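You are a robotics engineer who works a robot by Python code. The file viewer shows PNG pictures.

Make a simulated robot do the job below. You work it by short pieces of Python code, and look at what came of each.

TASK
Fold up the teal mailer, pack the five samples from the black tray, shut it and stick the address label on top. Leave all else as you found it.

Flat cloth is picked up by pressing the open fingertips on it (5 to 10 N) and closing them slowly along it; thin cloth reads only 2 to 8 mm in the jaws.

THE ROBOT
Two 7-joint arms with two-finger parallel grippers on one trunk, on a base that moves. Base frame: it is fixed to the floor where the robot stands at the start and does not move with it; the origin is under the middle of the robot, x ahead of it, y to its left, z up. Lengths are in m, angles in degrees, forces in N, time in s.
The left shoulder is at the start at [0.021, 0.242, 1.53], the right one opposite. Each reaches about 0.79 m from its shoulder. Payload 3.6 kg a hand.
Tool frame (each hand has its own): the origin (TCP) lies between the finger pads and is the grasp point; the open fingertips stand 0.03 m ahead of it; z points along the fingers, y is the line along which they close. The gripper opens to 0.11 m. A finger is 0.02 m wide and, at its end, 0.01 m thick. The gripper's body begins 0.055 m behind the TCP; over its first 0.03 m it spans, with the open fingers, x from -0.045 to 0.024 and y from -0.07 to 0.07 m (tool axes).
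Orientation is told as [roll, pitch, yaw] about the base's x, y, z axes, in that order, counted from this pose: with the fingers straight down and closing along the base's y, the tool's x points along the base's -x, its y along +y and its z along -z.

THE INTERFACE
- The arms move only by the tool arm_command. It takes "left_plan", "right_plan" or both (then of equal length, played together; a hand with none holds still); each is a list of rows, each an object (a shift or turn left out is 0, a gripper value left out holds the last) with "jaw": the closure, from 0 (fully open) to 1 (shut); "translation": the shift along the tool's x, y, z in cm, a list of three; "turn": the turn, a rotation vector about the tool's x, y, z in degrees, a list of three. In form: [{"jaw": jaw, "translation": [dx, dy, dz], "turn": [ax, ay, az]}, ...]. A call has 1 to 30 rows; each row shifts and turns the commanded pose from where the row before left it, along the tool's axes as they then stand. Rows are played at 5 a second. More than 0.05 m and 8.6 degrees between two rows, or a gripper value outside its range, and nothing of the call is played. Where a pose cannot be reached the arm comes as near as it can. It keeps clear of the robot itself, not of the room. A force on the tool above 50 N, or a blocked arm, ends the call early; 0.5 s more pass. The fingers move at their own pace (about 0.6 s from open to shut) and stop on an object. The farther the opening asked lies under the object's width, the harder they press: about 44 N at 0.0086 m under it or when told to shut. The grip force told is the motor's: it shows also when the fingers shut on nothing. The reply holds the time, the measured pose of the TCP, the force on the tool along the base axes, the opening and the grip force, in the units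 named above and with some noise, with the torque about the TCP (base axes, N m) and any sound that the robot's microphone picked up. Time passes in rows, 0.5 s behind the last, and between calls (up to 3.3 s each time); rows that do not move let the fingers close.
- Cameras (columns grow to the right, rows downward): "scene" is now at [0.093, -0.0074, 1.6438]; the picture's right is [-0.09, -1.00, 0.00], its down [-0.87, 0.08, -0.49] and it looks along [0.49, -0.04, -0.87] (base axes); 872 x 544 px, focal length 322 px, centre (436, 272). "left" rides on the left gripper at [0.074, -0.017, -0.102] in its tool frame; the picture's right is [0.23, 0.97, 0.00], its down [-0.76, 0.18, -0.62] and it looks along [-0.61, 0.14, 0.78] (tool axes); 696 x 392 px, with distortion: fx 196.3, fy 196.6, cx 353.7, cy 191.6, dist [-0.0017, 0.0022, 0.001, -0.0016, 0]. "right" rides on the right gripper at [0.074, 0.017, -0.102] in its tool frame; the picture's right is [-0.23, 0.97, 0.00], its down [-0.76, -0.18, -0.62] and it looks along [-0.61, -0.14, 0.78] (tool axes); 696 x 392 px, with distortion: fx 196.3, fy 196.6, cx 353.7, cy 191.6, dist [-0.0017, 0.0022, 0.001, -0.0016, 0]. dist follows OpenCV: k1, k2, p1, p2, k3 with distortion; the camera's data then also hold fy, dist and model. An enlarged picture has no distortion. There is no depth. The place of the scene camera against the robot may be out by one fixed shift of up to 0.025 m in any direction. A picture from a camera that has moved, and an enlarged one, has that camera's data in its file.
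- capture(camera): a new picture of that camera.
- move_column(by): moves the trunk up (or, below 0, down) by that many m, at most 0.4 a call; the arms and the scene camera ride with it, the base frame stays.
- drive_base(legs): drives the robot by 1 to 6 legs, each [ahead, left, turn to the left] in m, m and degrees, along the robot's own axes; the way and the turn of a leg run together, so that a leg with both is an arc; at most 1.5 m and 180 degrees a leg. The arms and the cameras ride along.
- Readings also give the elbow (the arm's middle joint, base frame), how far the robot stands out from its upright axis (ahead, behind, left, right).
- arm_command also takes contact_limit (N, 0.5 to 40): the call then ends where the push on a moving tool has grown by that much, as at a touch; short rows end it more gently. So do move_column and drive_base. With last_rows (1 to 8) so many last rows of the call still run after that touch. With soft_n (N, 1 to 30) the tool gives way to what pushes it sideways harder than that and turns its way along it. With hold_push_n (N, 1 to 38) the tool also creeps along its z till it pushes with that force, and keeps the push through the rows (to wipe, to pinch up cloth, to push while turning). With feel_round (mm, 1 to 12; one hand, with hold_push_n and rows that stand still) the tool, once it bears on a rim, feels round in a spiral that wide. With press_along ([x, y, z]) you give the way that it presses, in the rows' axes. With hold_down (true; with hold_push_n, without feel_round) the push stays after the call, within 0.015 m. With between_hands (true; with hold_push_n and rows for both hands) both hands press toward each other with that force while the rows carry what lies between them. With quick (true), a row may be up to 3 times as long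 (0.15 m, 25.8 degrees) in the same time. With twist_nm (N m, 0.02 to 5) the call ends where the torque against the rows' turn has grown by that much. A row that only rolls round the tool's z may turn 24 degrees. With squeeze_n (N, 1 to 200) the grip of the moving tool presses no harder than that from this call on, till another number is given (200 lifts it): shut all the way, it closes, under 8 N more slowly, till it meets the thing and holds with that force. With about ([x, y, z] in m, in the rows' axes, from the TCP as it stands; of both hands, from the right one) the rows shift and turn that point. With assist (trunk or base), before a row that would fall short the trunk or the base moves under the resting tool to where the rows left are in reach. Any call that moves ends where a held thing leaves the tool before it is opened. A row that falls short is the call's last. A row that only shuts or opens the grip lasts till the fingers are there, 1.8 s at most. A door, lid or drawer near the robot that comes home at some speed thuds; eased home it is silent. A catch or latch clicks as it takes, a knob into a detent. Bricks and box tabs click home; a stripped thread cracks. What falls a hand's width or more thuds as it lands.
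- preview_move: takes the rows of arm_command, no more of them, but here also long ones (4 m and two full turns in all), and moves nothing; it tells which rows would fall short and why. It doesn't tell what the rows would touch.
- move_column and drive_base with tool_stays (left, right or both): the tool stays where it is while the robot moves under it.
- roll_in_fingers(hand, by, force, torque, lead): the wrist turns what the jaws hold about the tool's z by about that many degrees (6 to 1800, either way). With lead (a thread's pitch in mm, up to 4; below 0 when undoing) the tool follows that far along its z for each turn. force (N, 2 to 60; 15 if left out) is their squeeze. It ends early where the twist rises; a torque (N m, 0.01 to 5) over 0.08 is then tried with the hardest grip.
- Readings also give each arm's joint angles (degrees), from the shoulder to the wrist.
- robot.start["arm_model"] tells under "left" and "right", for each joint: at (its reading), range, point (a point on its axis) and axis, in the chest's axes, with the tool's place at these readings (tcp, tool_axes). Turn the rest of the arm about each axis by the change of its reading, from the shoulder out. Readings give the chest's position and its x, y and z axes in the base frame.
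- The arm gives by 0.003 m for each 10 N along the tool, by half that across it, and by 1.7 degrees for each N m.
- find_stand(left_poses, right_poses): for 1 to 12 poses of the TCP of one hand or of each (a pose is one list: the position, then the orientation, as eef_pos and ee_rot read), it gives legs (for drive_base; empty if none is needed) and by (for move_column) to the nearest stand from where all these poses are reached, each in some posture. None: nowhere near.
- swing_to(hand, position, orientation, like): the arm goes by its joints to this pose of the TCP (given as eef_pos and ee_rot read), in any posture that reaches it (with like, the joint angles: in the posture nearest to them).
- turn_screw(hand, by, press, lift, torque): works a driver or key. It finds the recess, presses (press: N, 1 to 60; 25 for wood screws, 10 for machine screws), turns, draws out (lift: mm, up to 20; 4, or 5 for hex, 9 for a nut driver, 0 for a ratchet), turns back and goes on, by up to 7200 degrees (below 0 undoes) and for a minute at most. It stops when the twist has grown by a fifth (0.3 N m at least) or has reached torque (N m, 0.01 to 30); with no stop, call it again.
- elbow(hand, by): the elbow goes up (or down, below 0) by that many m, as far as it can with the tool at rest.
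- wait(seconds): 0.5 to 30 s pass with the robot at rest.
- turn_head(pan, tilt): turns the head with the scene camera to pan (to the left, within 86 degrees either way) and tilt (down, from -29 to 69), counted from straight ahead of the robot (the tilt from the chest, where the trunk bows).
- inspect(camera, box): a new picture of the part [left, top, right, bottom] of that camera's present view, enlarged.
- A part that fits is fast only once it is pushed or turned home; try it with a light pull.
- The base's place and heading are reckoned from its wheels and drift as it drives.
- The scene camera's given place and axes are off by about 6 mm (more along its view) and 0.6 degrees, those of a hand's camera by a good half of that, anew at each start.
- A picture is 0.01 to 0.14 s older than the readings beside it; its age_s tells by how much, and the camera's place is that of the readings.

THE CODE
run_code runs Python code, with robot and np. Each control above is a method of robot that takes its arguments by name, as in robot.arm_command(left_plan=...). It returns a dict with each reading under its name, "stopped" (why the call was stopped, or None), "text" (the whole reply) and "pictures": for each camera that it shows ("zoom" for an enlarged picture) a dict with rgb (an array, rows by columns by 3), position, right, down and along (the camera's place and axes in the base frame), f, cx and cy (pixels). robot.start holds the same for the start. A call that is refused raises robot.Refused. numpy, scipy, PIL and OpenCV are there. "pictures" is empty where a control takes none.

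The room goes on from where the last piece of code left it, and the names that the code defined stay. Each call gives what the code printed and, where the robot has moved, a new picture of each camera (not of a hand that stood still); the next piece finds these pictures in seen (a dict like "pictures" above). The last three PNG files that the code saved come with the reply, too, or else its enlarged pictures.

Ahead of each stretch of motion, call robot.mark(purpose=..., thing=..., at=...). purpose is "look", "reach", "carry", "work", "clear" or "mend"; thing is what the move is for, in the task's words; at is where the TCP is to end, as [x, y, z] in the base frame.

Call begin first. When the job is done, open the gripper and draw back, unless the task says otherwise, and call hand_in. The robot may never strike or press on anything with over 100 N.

Request:
begin()

```text
The code runs in /workdir/runs/start0.
time: 0.0
left_eef_pos: [0.3817, 0.1546, 1.0423]
left_ee_rot: [0.0, -0.1, 0.0]
left_force: [-0.9, 0.0, 0.2]
left_moment: [0.02, 0.0, -0.02]
left_grip_width: 0.1098
left_finger_force: 0.1
left_joint angles: [9.3, -3.7, -11.8, 86.8, 38.5, -118.9, 52.3]
left_elbow: [0.0988, 0.2156, 1.2269]
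right_eef_pos: [0.3905, -0.1309, 1.0177]
right_ee_rot: [-0.1, 0.0, 0.1]
right_force: [0.5, -0.6, -0.6]
right_moment: [0.02, 0.0, -0.02]
right_grip_width: 0.1098
right_finger_force: 0.0
right_joint angles: [60.3, 23.0, -108.5, 78.3, -133.4, 67.1, -130.9]
right_elbow: [0.2741, -0.3405, 1.3741]
trunk travel left (down, up): [-0.643, 0.12]
robot x, y, heading: [0.0001, -0.0005, -0.1]
stands out: [0.449, 0.27, 0.298, 0.413]
chest position: [0.0008, 0.0006, 1.5325]
chest axes: [[1.0, 0.0, -0.0037], [0.0, 1.0, 0.0], [0.0037, 0.0, 1.0]]
head pan, tilt: [-5.2, 60.6]
at 0 s; pictures: scene, right, left
```

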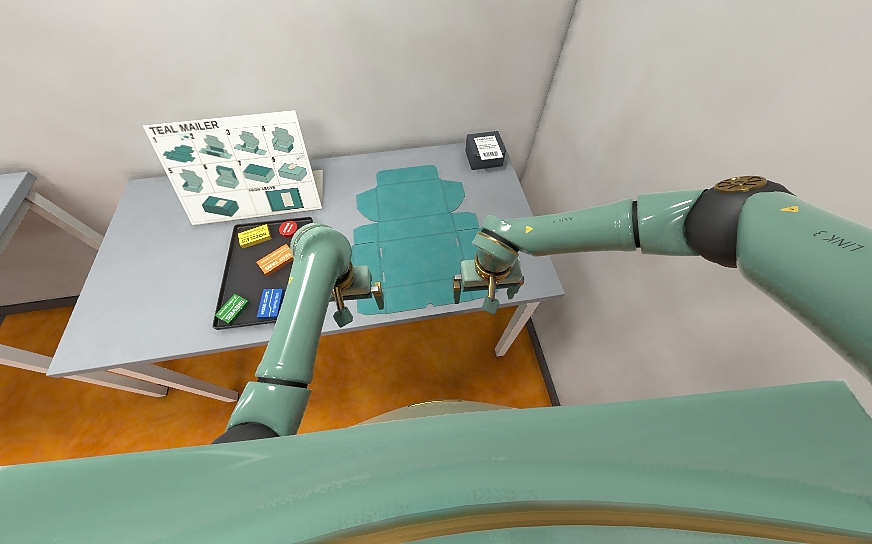

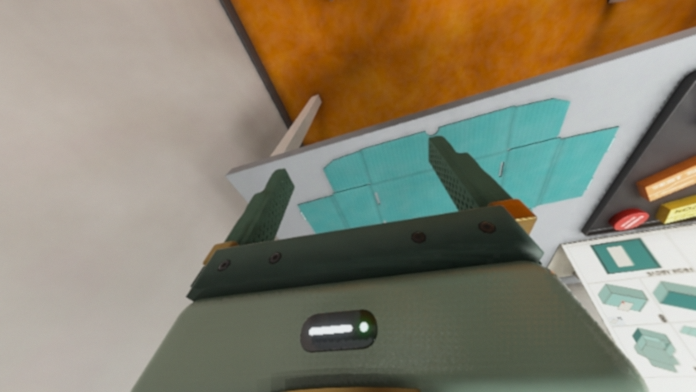

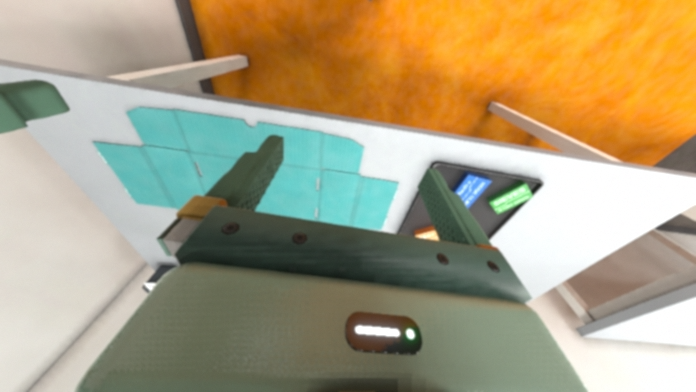

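```python
from PIL import Image
import cv2, json
print(robot.start.keys())
print({k:v for k,v in robot.start['pictures']['scene'].items() if k!='rgb'})
print(robot.start['arm_model'])
def save(rgb,name):
    Image.fromarray(np.asarray(rgb).astype(np.uint8)).save(name)
r=robot.inspect(camera='scene',box=[135,100,335,230]); save(r['pictures']['zoom']['rgb'],'a.png'); print(r['pictures']['zoom']['rgb'].shape)
r=robot.inspect(camera='scene',box=[320,150,540,330]); save(r['pictures']['zoom']['rgb'],'b.png')
r=robot.inspect(camera='scene',box=[200,205,340,340]); save(r['pictures']['zoom']['rgb'],'c.png')
print({k:v for k,v in r['pictures']['zoom'].items() if k!='rgb'})
```

```text
dict_keys(['stopped', 'text', 'time', 'left_eef_pos', 'left_ee_rot', 'left_force', 'left_moment', 'left_grip_width', 'left_finger_force', 'left_joint angles', 'left_elbow', 'right_eef_pos', 'right_ee_rot', 'right_force', 'right_moment', 'right_grip_width', 'right_finger_force', 'right_joint angles', 'right_elbow', 'trunk travel left (down, up)', 'robot x, y, heading', 'stands out', 'chest position', 'chest axes', 'head pan, tilt', 'pictures', 'arm_model'])
{'position': array([ 0.093 , -0.0074,  1.6438]), 'right': array([-0.0909, -0.9959,  0.    ]), 'down': array([-0.8675,  0.0792, -0.4911]), 'along': array([ 0.4891, -0.0446, -0.8711]), 'f': 321.7, 'cx': 436.0, 'cy': 272.0, 'age_s': 0.023}
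{'left': {'at': [9.25, -3.72, -11.8, 86.81, 38.53, -118.93, 52.34], 'range': [[-66.0, 170.0], [-23.0, 147.0], [-147.0, 147.0], [2.0, 144.0], [-164.0, 164.0], [-164.0, 164.0], [-172.0, 172.0]], 'point': [[0.0195, 0.1737, -0.0017], [0.0195, 0.2418, -0.0018], [0.0345, 0.2357, -0.0939], [0.0977, 0.2156, -0.304], [0.1904, 0.1949, -0.3223], [0.3806, 0.1543, -0.2997], [0.3808, 0.1543, -0.3547]], 'axis': [[0.0, -1.0, 0.0], [0.9869, 0.0, 0.1611], [-0.1608, 0.0649, 0.9849], [-0.2121, -0.9768, 0.0297], [-0.9714, 0.2074, -0.1157], [-0.6872, -0.5292, 0.4978], [-0.0033, -0.0002, 1.0]], 'slides': [False, False, False, False, False, False, False], 'tcp': [0.3812, 0.1543, -0.4897], 'tool_axes': [[-1.0, 0.0001, -0.0033], [0.0001, 1.0, 0.0002], [0.0033, 0.0002, -1.0]]}, 'right': {'at': [60.33, 23.01, -108.47, 78.27, -133.36, 67.05, -130.91], 'range': [[-66.0, 170.0], [-23.0, 147.0], [-147.0, 147.0], [2.0, 144.0], [-164.0, 164.0], [-164.0, 164.0], [-172.0, 172.0]], 'point': [[0.0195, -0.1736, -0.0017], [0.0195, -0.2417, -0.0017], [0.0943, -0.2782, -0.0444], [0.2739, -0.3381, -0.1572], [0.3256, -0.283, -0.2174], [0.3892, -0.1312, -0.3235], [0.3894, -0.1312, -0.3785]], 'axis': [[0.0, -1.0, 0.0], [-0.4947, 0.0, -0.8691], [0.7999, -0.3908, -0.4554], [0.5768, 0.2916, 0.763], [0.3245, 0.7754, -0.5417], [-0.6526, 0.5671, -0.5026], [0.0033, -0.0004, -1.0]], 'slides': [False, False, False, False, False, False, False], 'tcp': [0.3898, -0.1312, -0.5135], 'tool_axes': [[-1.0, 0.0003, -0.0033], [0.0003, 1.0, -0.0004], [0.0033, -0.0004, -1.0]]}}
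(544, 872, 3)
{'position': array([ 0.093 , -0.0074,  1.6438]), 'right': array([-0.0909, -0.9959,  0.    ]), 'down': array([-0.8675,  0.0792, -0.4911]), 'along': array([ 0.4891, -0.0446, -0.8711]), 'f': 1296.3, 'cx': 1104.9, 'cy': 270.0, 'age_s': 0.023}
at 0 s; pictures: a.png, b.png, c.png
```

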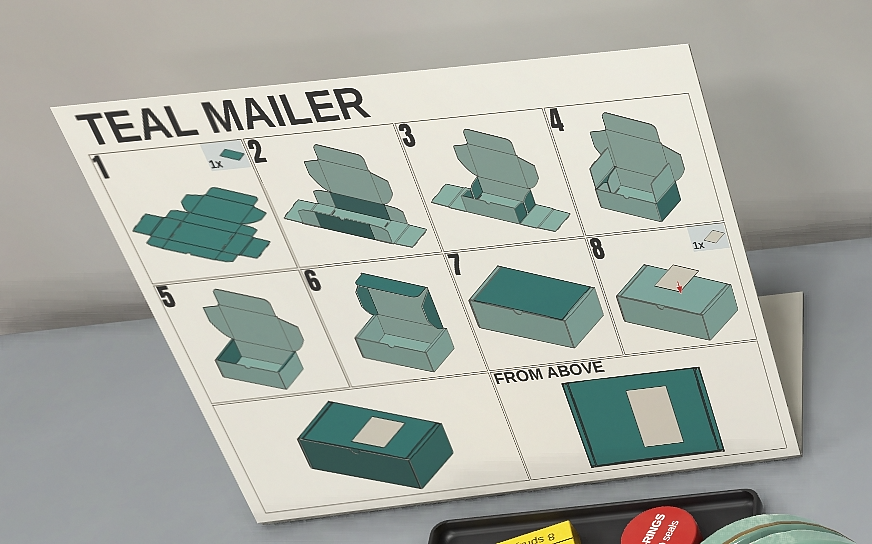

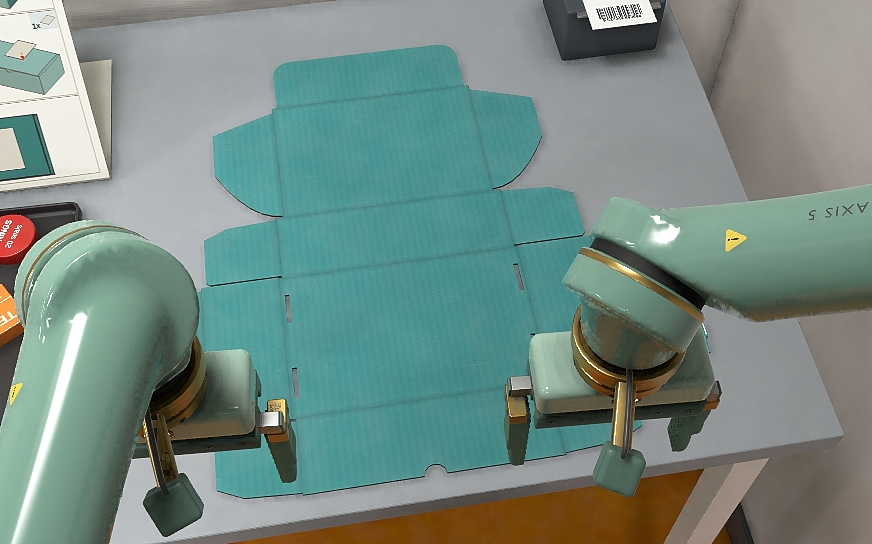

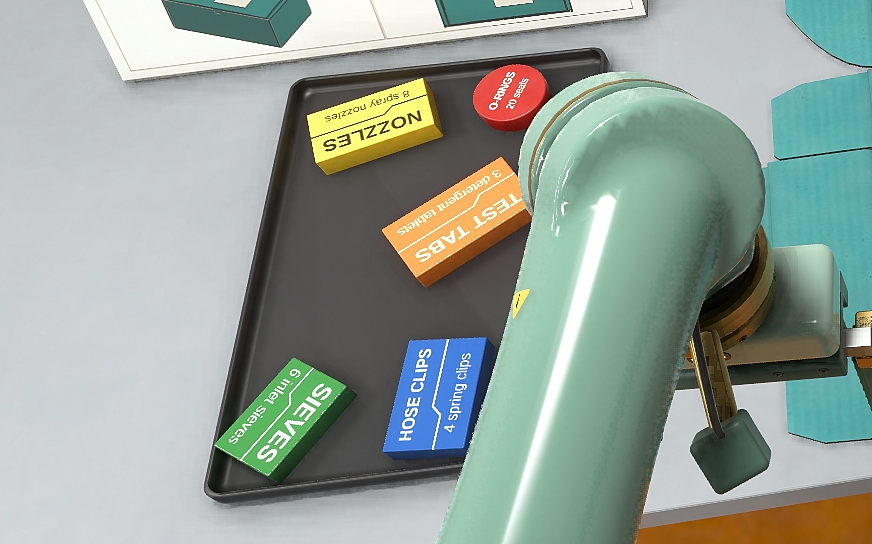

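```python
r=robot.inspect(camera='scene',box=[155,128,235,172]); save(r['pictures']['zoom']['rgb'],'a.png')
r=robot.inspect(camera='scene',box=[228,118,308,168]); save(r['pictures']['zoom']['rgb'],'b.png')
r=robot.inspect(camera='scene',box=[170,155,250,200]); save(r['pictures']['zoom']['rgb'],'c.png')
```

```text
at 0 s; pictures: a.png, b.png, c.png
```

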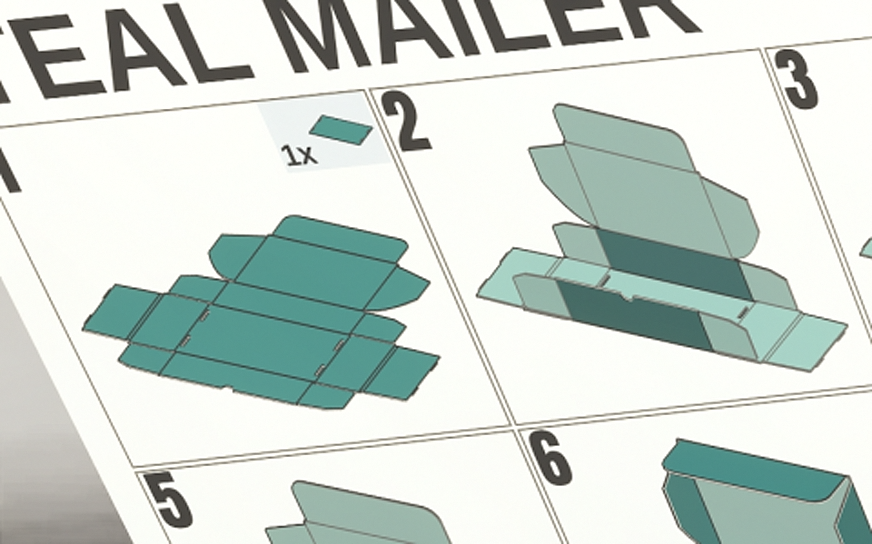

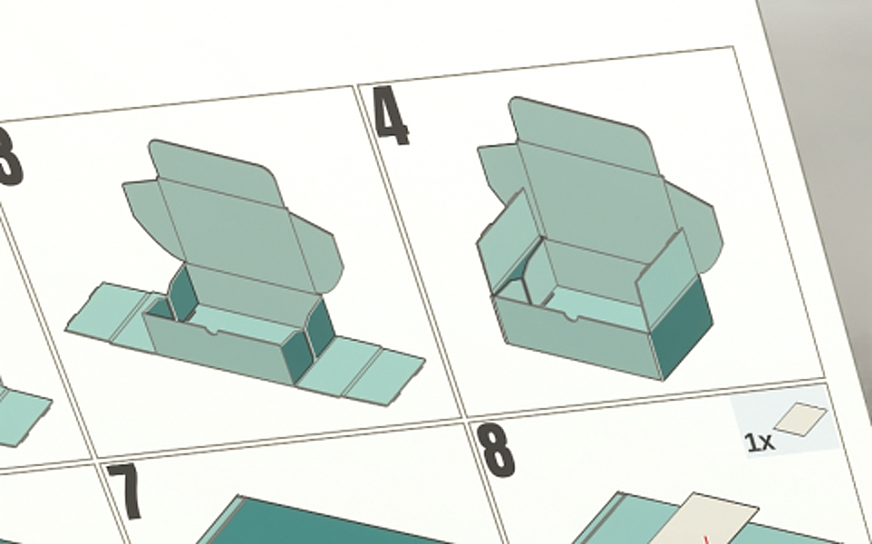

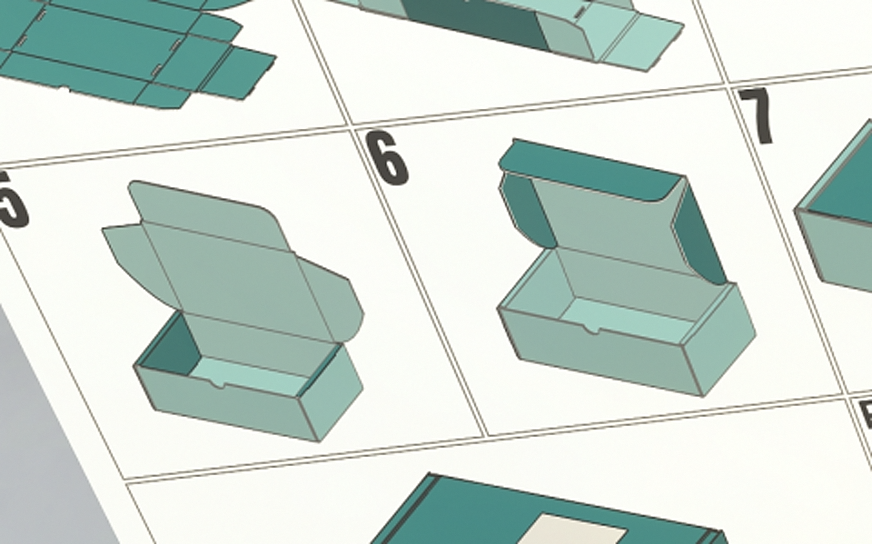

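```python
r=robot.inspect(camera='scene',box=[235,150,315,195]); save(r['pictures']['zoom']['rgb'],'a.png')
r=robot.inspect(camera='scene',box=[195,180,315,225]); save(r['pictures']['zoom']['rgb'],'b.png')
r=robot.inspect(camera='scene',box=[450,122,530,178]); save(r['pictures']['zoom']['rgb'],'c.png')
```

```text
at 0 s; pictures: a.png, b.png, c.png
```

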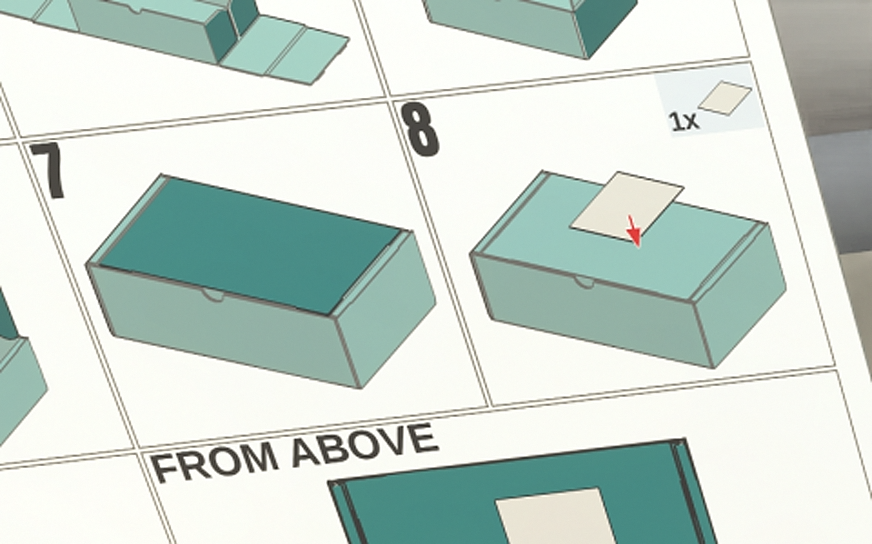

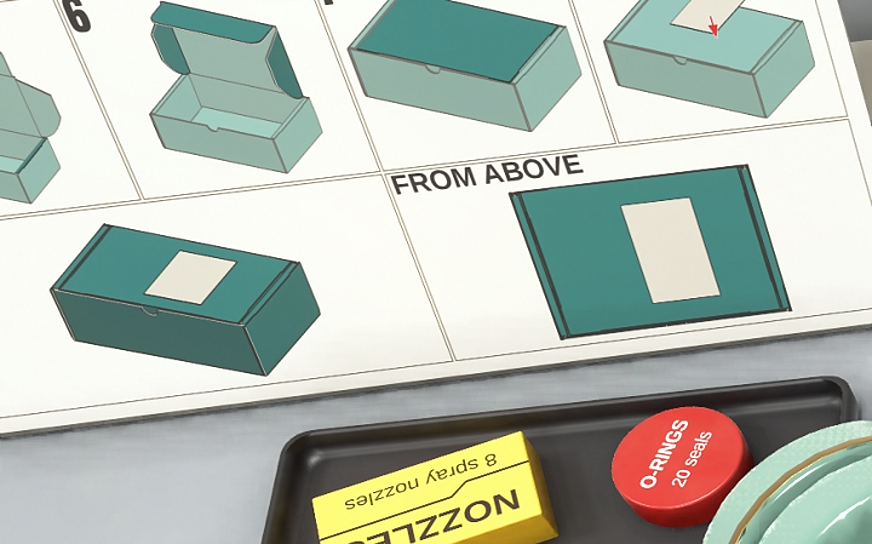

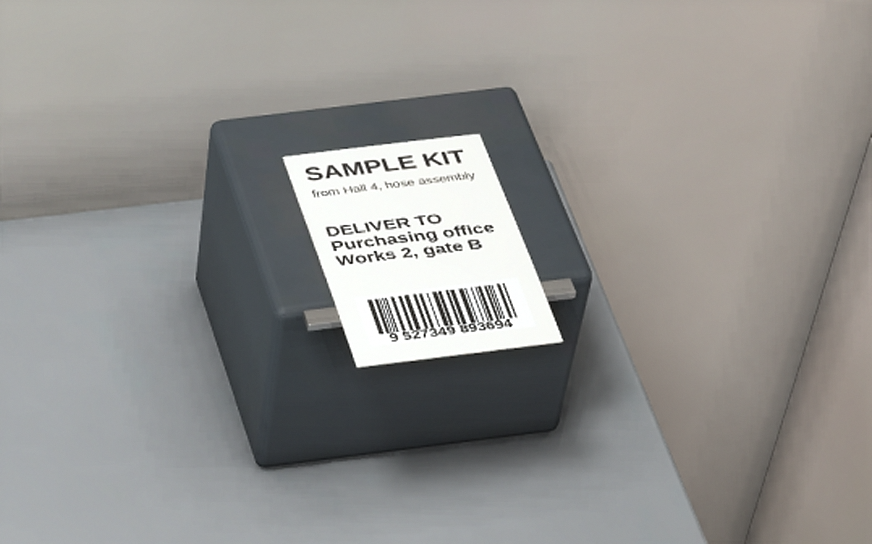

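```python
P={}
def keep(name,p):
    P[name]=p; save(p['rgb'],name+'.png'); return p
def meta(p): return {k:v for k,v in p.items() if k!='rgb'}
for c in ['left','right']:
    print(meta(robot.start['pictures'][c]))
p=keep('zl',robot.inspect(camera='left',box=[80,60,420,260])['pictures']['zoom']);print(meta(p),p['rgb'].shape)
p=keep('zr',robot.inspect(camera='right',box=[280,60,640,260])['pictures']['zoom']);print(meta(p),p['rgb'].shape)
p=keep('zs',robot.inspect(camera='scene',box=[320,150,540,330])['pictures']['zoom']);print(meta(p),p['rgb'].shape)
```

```text
{'position': array([0.3072, 0.1365, 1.1438]), 'right': array([-0.2265,  0.9741,  0.0013]), 'down': array([0.7618, 0.1763, 0.6233]), 'along': array([ 0.6069,  0.1422, -0.782 ]), 'f': 196.3, 'cx': 353.7, 'cy': 191.6, 'fy': 196.6, 'dist': array([-0.0017,  0.0022,  0.001 , -0.0016,  0.    ]), 'model': 'radial', 'age_s': 0.026}
{'position': array([ 0.3167, -0.1135,  1.1207]), 'right': array([ 0.2283,  0.9736, -0.0013]), 'down': array([ 0.7616, -0.1777,  0.6232]), 'along': array([ 0.6065, -0.1433, -0.7821]), 'f': 196.3, 'cx': 353.7, 'cy': 191.6, 'fy': 196.6, 'dist': array([-0.0017,  0.0022,  0.001 , -0.0016,  0.    ]), 'model': 'radial', 'age_s': 0.033}
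{'position': array([0.3072, 0.1365, 1.1438]), 'right': array([-0.2265,  0.9741,  0.0013]), 'down': array([0.7618, 0.1763, 0.6233]), 'along': array([ 0.6069,  0.1422, -0.782 ]), 'f': 382.0, 'cx': 546.4, 'cy': 256.5, 'age_s': 0.026} (390, 696, 3)
{'position': array([ 0.3167, -0.1135,  1.1207]), 'right': array([ 0.2283,  0.9736, -0.0013]), 'down': array([ 0.7616, -0.1777,  0.6232]), 'along': array([ 0.6065, -0.1433, -0.7821]), 'f': 379.4, 'cx': 142.1, 'cy': 256.2, 'age_s': 0.033} (390, 696, 3)
{'position': array([ 0.093 , -0.0074,  1.6438]), 'right': array([-0.0909, -0.9959,  0.    ]), 'down': array([-0.8675,  0.0792, -0.4911]), 'along': array([ 0.4891, -0.0446, -0.8711]), 'f': 972.3, 'cx': 454.1, 'cy': 368.7, 'age_s': 0.023} (544, 872, 3)
at 0 s; pictures: zl.png, zr.png, zs.png
```

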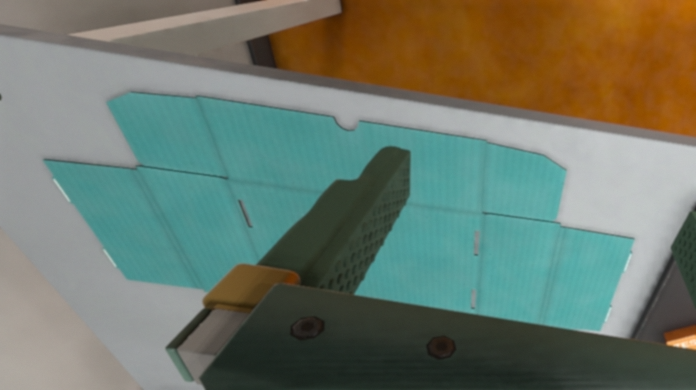

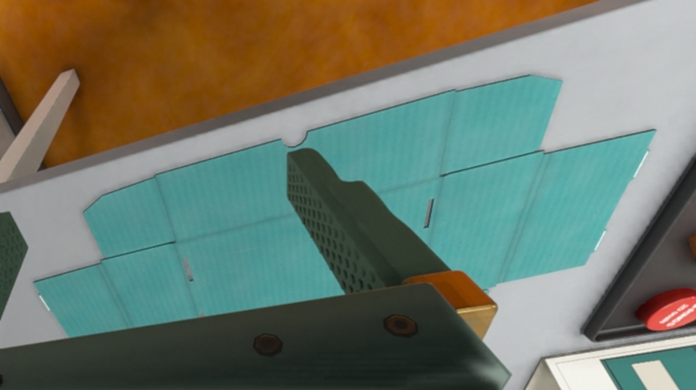

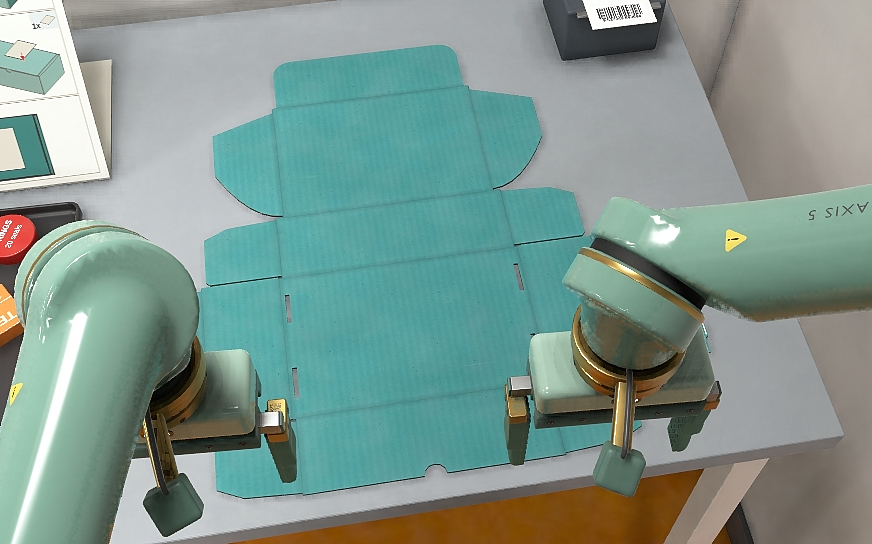

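```python
def ray(p,u,v):
    fy=p.get('fy',p['f'])
    x=(u-p['cx'])/p['f']; y=(v-p['cy'])/fy
    if 'dist' in p:
        pt=cv2.undistortPoints(np.array([[[u,v]]],float),np.array([[p['f'],0,p['cx']],[0,fy,p['cy']],[0,0,1]]),np.array(p['dist']))[0,0]; x,y=pt
    d=np.array(p['along'])+x*np.array(p['right'])+y*np.array(p['down'])
    return np.array(p['position']),d/np.linalg.norm(d)
def tri(*obs):
    A=np.zeros((3,3));b=np.zeros(3);rs=[]
    for p,u,v in obs:
        o,d=ray(p,u,v);M=np.eye(3)-np.outer(d,d);A+=M;b+=M@o;rs.append((o,M))
    X=np.linalg.solve(A,b)
    return X.round(4),[round(float(np.linalg.norm(M@(X-o))),4) for o,M in rs]
def onz(p,u,v,z):
    o,d=ray(p,u,v);return (o+d*(z-o[2])/d[2]).round(4)
def proj(p,X):
    d=np.array(X)-p['position'];z=d@p['along']
    return np.array([p['cx']+p['f']*(d@p['right'])/z,p['cy']+p.get('fy',p['f'])*(d@p['down'])/z])
zl,zr,zs=P['zl'],P['zr'],P['zs']
pts={'notch':((347,130),(295,147),(436,464.5)),
'frontL ear':((565,170),(561,80),(216,490)),
'frontL ear2':((545,154),(529,74),(243,498)),
'frontL wall':((487,140),(455,90),(303,494)),
'frontR wall':((198,96),(157,175),(566,454)),
'slotL':((476,243),(429,212),(295,383)),
'L corner':((484,212),(441,175),None),
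'L tip':((634,237),(655,129),None),
'R tip':((44,159),(34,282),None),
'R corner':((228,178),(176,242),None)}
for k,(a,b,c) in pts.items():
    o=[(zl,*a),(zr,*b)]
    print(k,tri(*o), tri(*o,(zs,*c)) if c else '')
```

```text
notch (array([ 0.4754, -0.0128,  0.7972]), [0.0022, 0.0022]) (array([ 0.4728, -0.0169,  0.7961]), [0.004, 0.0063, 0.0093])
frontL ear (array([0.4681, 0.193 , 0.796 ]), [0.0013, 0.0013]) (array([0.4632, 0.1873, 0.8005]), [0.0049, 0.0038, 0.0071])
frontL ear2 (array([0.4589, 0.1705, 0.7912]), [0.0017, 0.0017]) (array([0.4543, 0.1644, 0.7959]), [0.0056, 0.0042, 0.0079])
frontL wall (array([0.4568, 0.1138, 0.7945]), [0.0022, 0.0022]) (array([0.453 , 0.1088, 0.7971]), [0.0052, 0.005, 0.0084])
frontR wall (array([ 0.474 , -0.1371,  0.7965]), [0.0026, 0.0026]) (array([ 0.4744, -0.143 ,  0.7901]), [0.0015, 0.0075, 0.0084])
slotL (array([0.576 , 0.1177, 0.7977]), [0.001, 0.001]) (array([0.5689, 0.1128, 0.8028]), [0.0055, 0.0034, 0.0073])
L corner (array([0.5361, 0.1211, 0.7949]), [0.0019, 0.0019]) 
L tip (array([0.5309, 0.2899, 0.7948]), [0.002, 0.002]) 
R tip (array([ 0.5723, -0.3015,  0.7971]), [0.0031, 0.0031]) 
R corner (array([ 0.5534, -0.1332,  0.7975]), [0.0027, 0.0027])
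at 0 s; pictures: none, as the robot has not moved
```

```python
def ortho(p,z,x0=0.40,x1=1.05,y0=-0.38,y1=0.38,s=1400,shift=np.zeros(3),grid=0.05):
    H=int((x1-x0)*s);W=int((y1-y0)*s)
    X=x1-np.arange(H)/s;Y=y1-np.arange(W)/s
    XX,YY=np.meshgrid(X,Y,indexing='ij')
    D=np.stack([XX,YY,np.full_like(XX,z)],-1)-(np.array(p['position'])+shift)
    zz=D@p['along'];a=(D@p['right'])/zz;b=(D@p['down'])/zz
    if 'dist' in p:
        k1,k2,p1,p2,k3=p['dist'];r2=a*a+b*b;f=1+k1*r2+k2*r2*r2
        a,b=a*f+2*p1*a*b+p2*(r2+2*a*a),b*f+p1*(r2+2*b*b)+2*p2*a*b
    u=p['cx']+p['f']*a;v=p['cy']+p.get('fy',p['f'])*b
    u[zz<0]=-10
    im=cv2.remap(np.ascontiguousarray(p['rgb']).astype(np.uint8),u.astype(np.float32),v.astype(np.float32),cv2.INTER_CUBIC)
    if grid:
        for x in np.arange(np.ceil(x0/grid)*grid,x1,grid):
            r=int(round((x1-x)*s));cv2.line(im,(0,r),(12,r),(255,0,0),1);cv2.putText(im,'%.2f'%x,(14,r+4),0,0.4,(255,0,0),1)
            for y in np.arange(np.ceil(y0/grid)*grid,y1,grid):
                c=int(round((y1-y)*s));cv2.circle(im,(c,r),1,(255,0,0),-1)
        for y in np.arange(np.ceil(y0/grid)*grid,y1,grid):
            c=int(round((y1-y)*s));cv2.line(im,(c,0),(c,12),(255,0,0),1);cv2.putText(im,'%.2f'%y,(c-15,24),0,0.4,(255,0,0),1)
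    return im
save(ortho(zs,0.797),'a.png');save(ortho(zl,0.797),'b.png');save(ortho(zr,0.797),'c.png')
```

```text
at 0 s; pictures: a.png, b.png, c.png
```

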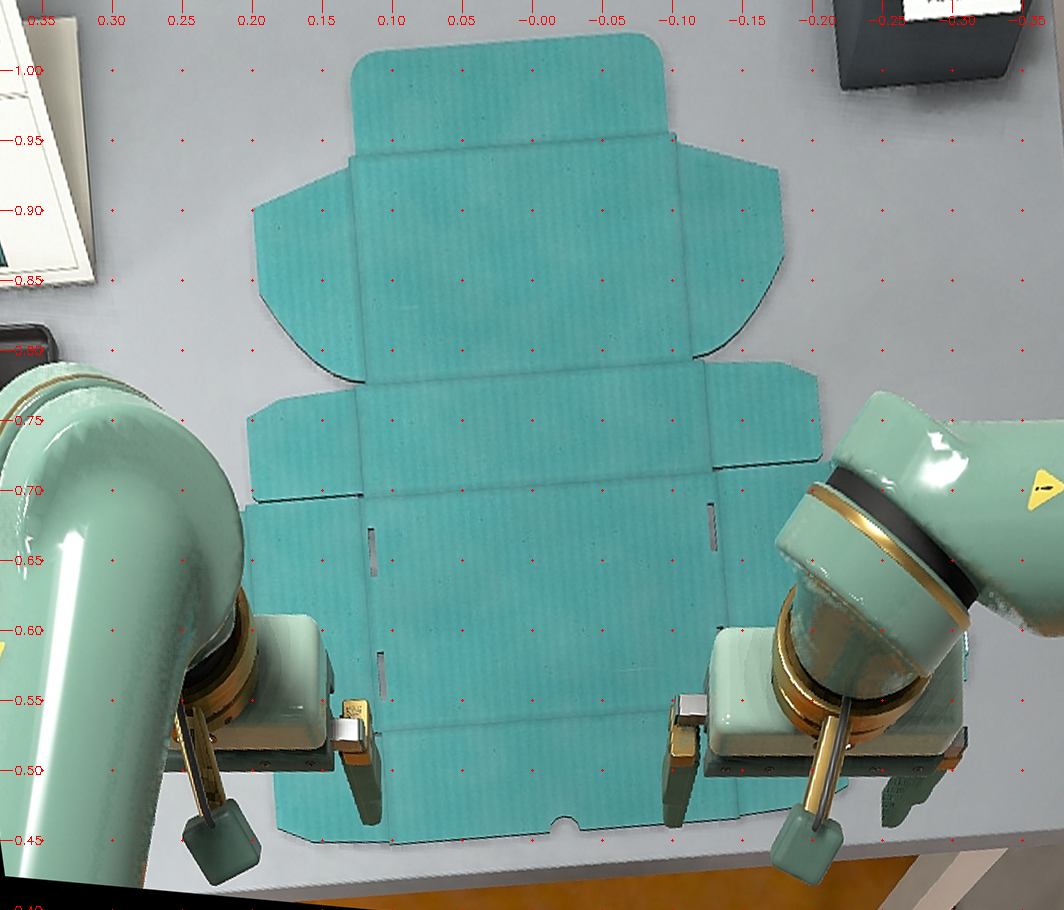

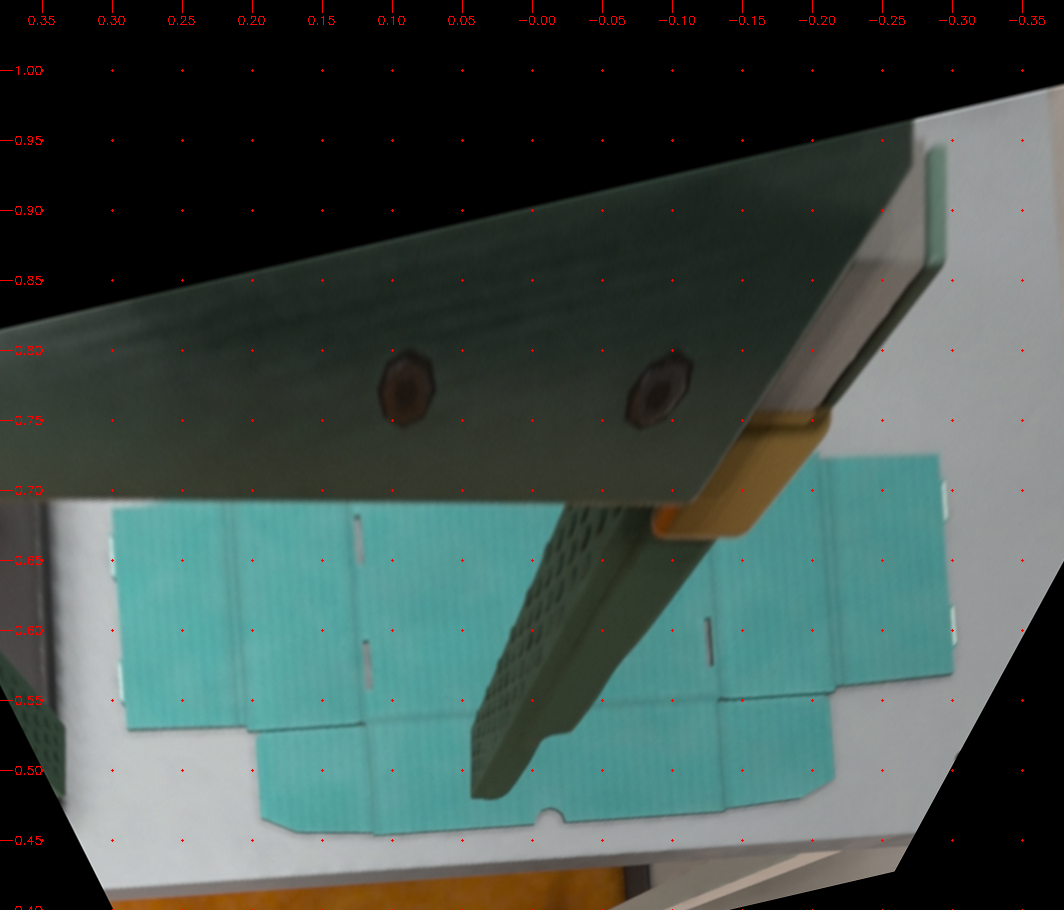

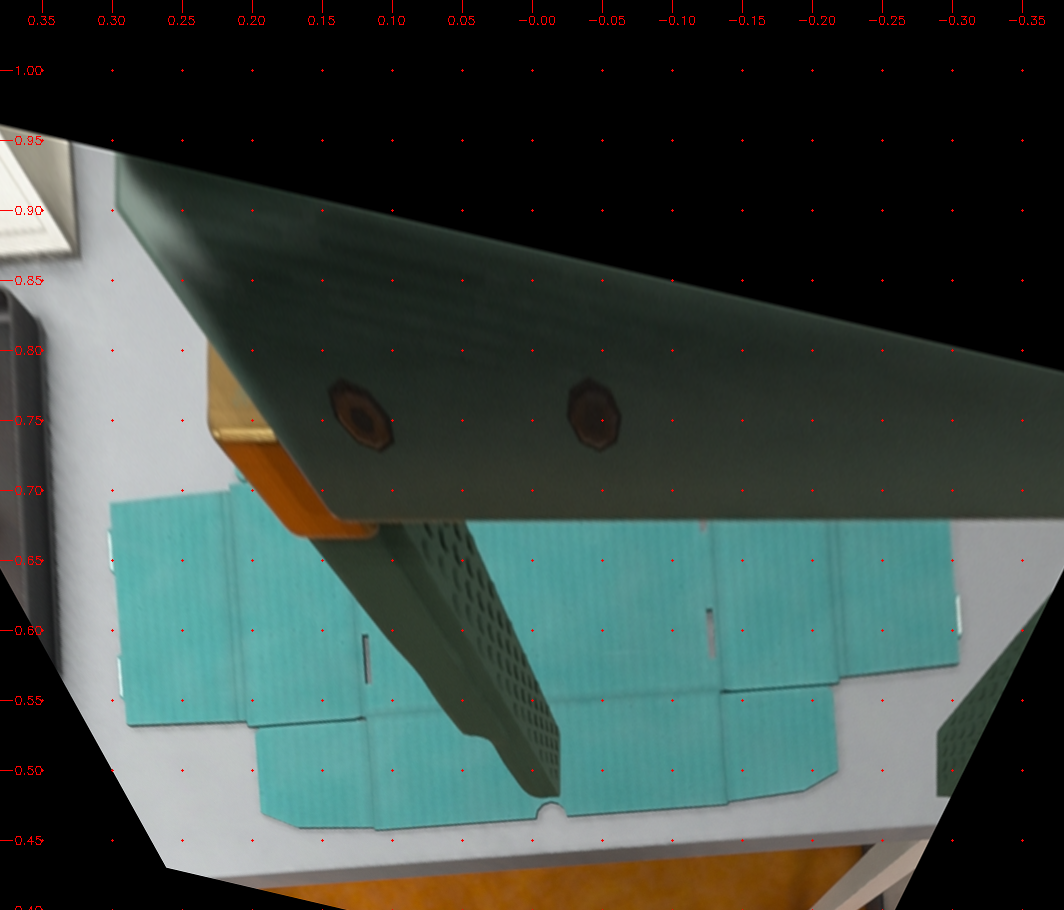

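```python
p=keep('s1',robot.inspect(camera='scene',box=[345,270,445,330])['pictures']['zoom'])
p=keep('s2',robot.inspect(camera='scene',box=[345,190,445,260])['pictures']['zoom'])
p=keep('r1',robot.inspect(camera='right',box=[500,85,630,165])['pictures']['zoom'])
```

```text
at 0 s; pictures: s1.png, s2.png, r1.png
```

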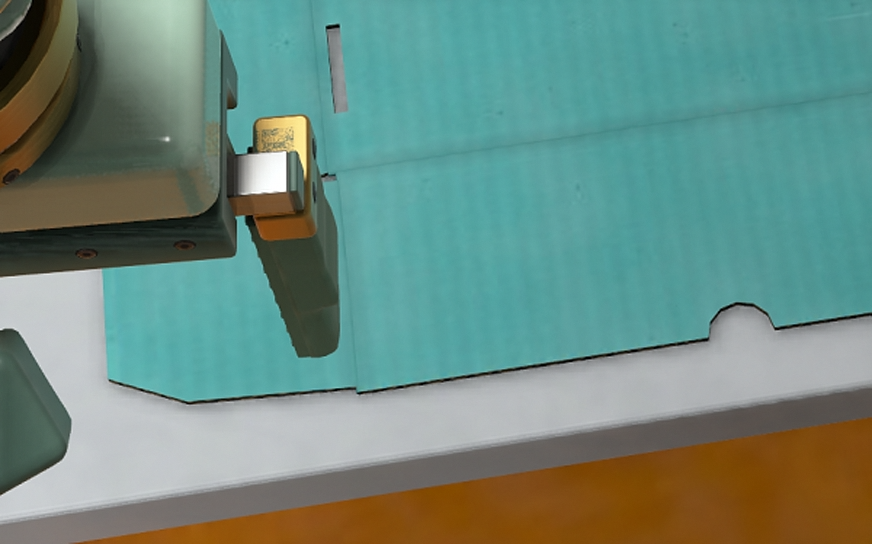

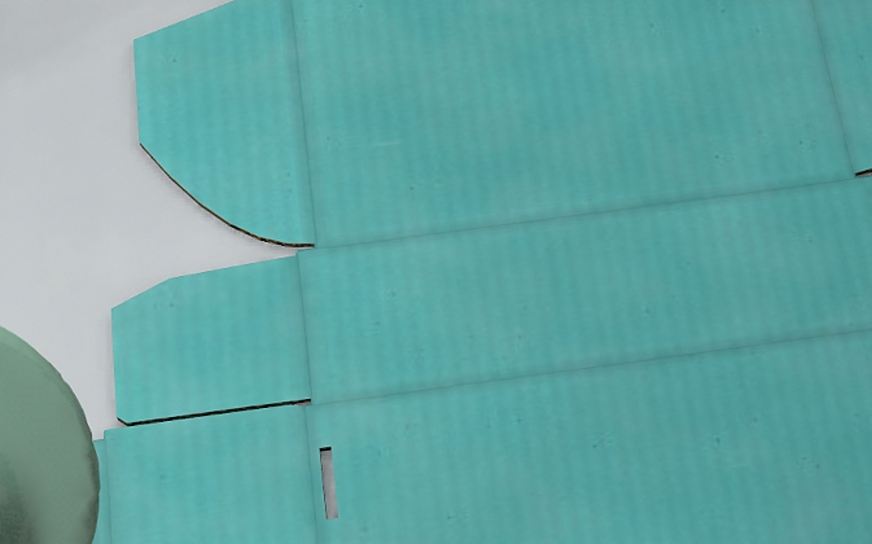

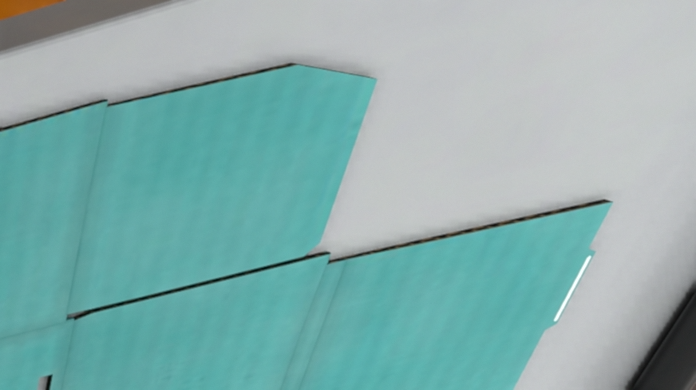

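```python
from scipy.spatial.transform import Rotation as Rot, Slerp
R0=np.diag([-1.,1,-1])
def rpy2R(r): return Rot.from_euler('xyz',r,degrees=True).as_matrix()@R0
def R2rpy(R): return Rot.from_matrix(R@R0.T).as_euler('xyz',degrees=True)
p=keep('f1',robot.inspect(camera='right',box=[200,140,340,260])['pictures']['zoom'])
p=keep('f2',robot.inspect(camera='left',box=[0,70,110,140])['pictures']['zoom'])
p=keep('f3',robot.inspect(camera='scene',box=[440,255,530,315])['pictures']['zoom'])
L=[[0.46,0.05,0.83,0,0,0],[0.78,0.2,0.83,0,0,0],[0.62,0.31,0.83,0,0,0],[0.52,0.53,0.83,0,0,0],[0.76,0.5,0.83,0,0,0],[0.65,0,0.83,0,0,0]]
Rr=[[0.46,-0.05,0.83,0,0,0],[0.8,-0.2,0.83,0,0,0],[0.65,-0.31,0.83,0,0,0],[0.65,0,0.83,0,0,0]]
print(robot.find_stand(left_poses=L,right_poses=Rr))
print(robot.find_stand(left_poses=L,right_poses=Rr+[[0.97,-0.28,0.88,0,-80,0]]))
```

```text
{'stopped': None, 'text': 'legs: [[0.075, 0.075, 0.0]]\nby: -0.6', 'legs': [[0.075, 0.075, 0.0]], 'by': -0.6, 'pictures': {}}
{'stopped': None, 'text': 'legs: [[0.075, 0.075, 0.0]]\nby: -0.6', 'legs': [[0.075, 0.075, 0.0]], 'by': -0.6, 'pictures': {}}
at 0 s; pictures: scene, f1.png, f2.png, f3.png
```

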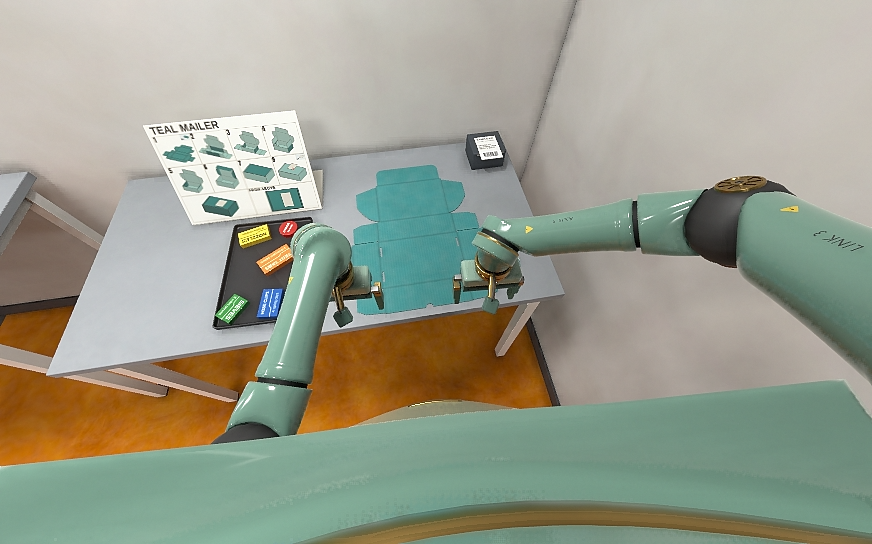

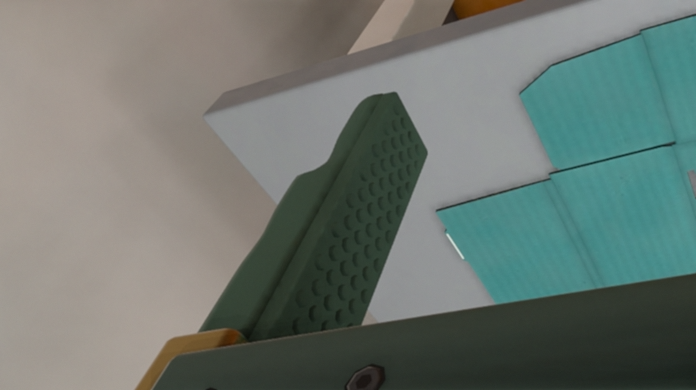

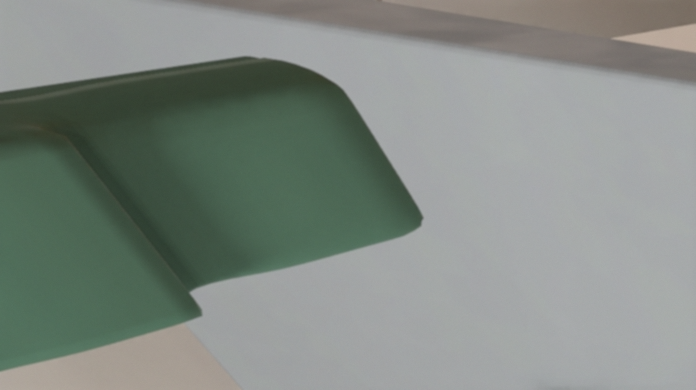

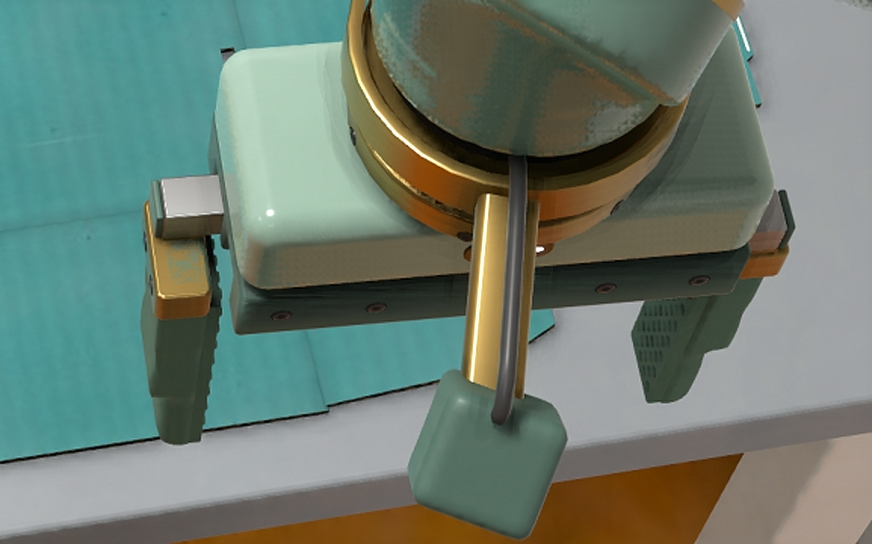

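```python
for x in [0.45,0.5,0.55,0.6,0.65,0.7,0.75,0.8,0.85,0.9,0.95,1.0,1.05]:
    r=robot.find_stand(right_poses=[[x,-0.15,0.83,0,0,0]]); print(x,r.get('legs'),r.get('by'))
full=keep('sfull',robot.inspect(camera='scene',box=[180,110,580,360])['pictures']['zoom'])
save(ortho(full,0.797,0.35,1.2,-0.45,0.7,s=900,grid=0.1),'a.png')
```

```text
0.45 [] -0.3
0.5 [] -0.4
0.55 [] -0.4
0.6 [] -0.5
0.65 [[0.075, 0.0, 0.0]] -0.5
0.7 [[0.15, 0.0, 0.0]] -0.4
0.75 [[0.15, 0.0, 0.0]] -0.5
0.8 [[0.3, 0.0, 0.0]] -0.4
0.85 [[0.3, 0.0, 0.0]] -0.4
0.9 [[0.3, 0.0, 0.0], [0.0, 0.0, 15.0]] -0.4
0.95 [[0.3, 0.0, 0.0], [0.0, 0.0, 30.0]] -0.4
1.0 [[0.3, 0.0, 0.0], [0.0, 0.0, 60.0]] -0.4
1.05 [[0.3, -0.075, 0.0], [0.0, 0.0, 60.0]] -0.4
at 0 s; pictures: scene, sfull.png, a.png
```

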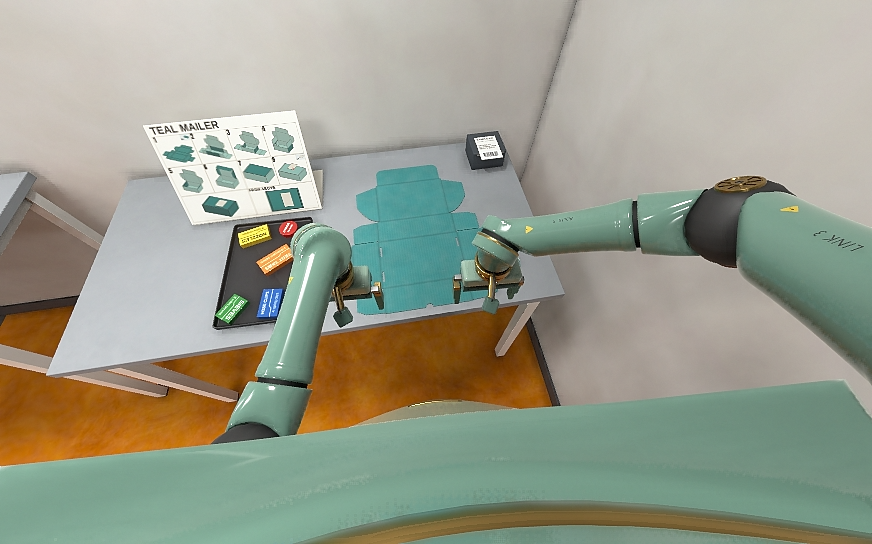

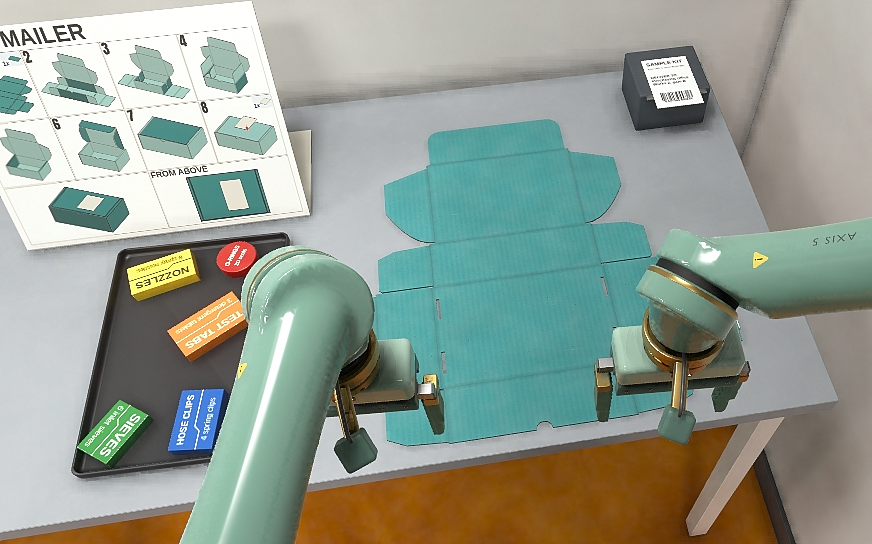

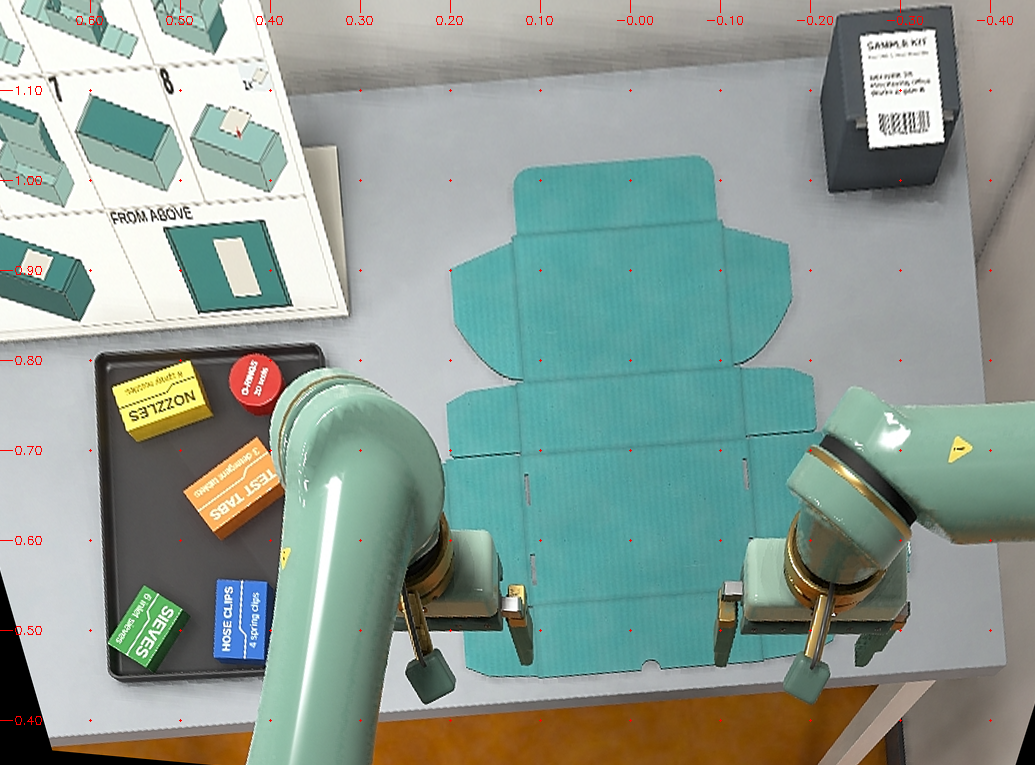

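```python
s0=robot.start['pictures']['scene']; l0=robot.start['pictures']['left']; r0=robot.start['pictures']['right']
print('leg',onz(s0,499,355,0),onz(r0,317,97,0),onz(l0,246,61,0))
print('wall',onz(s0,527,320,0),onz(s0,552,404,0),onz(r0,222,5,0),onz(r0,290,140,0))
print('table edge',onz(s0,563,292,.795),onz(s0,47,374,.795),onz(r0,228,176,.795),onz(r0,690,34,.795))
print('left leg',onz(s0,235,400,0),onz(l0,492,107,0))
p=keep('base',robot.inspect(camera='scene',box=[340,300,600,440])['pictures']['zoom'])
```

```text
leg [ 0.5007 -0.3685  0.    ] [ 0.5207 -0.3615  0.    ] [ 0.5216 -0.349   0.    ]
wall [ 0.6743 -0.5548  0.    ] [ 0.2468 -0.5763 -0.    ] [ 0.0976 -0.6235  0.    ] [ 0.7109 -0.6022  0.    ]
table edge [ 0.4689 -0.4149  0.795 ] [0.3608 0.972  0.795 ] [ 0.4735 -0.4079  0.795 ] [0.4157 0.3061 0.795 ]
left leg [0.4024 0.9315 0.    ] [0.4347 0.9591 0.    ]
at 0 s; pictures: base.png
```

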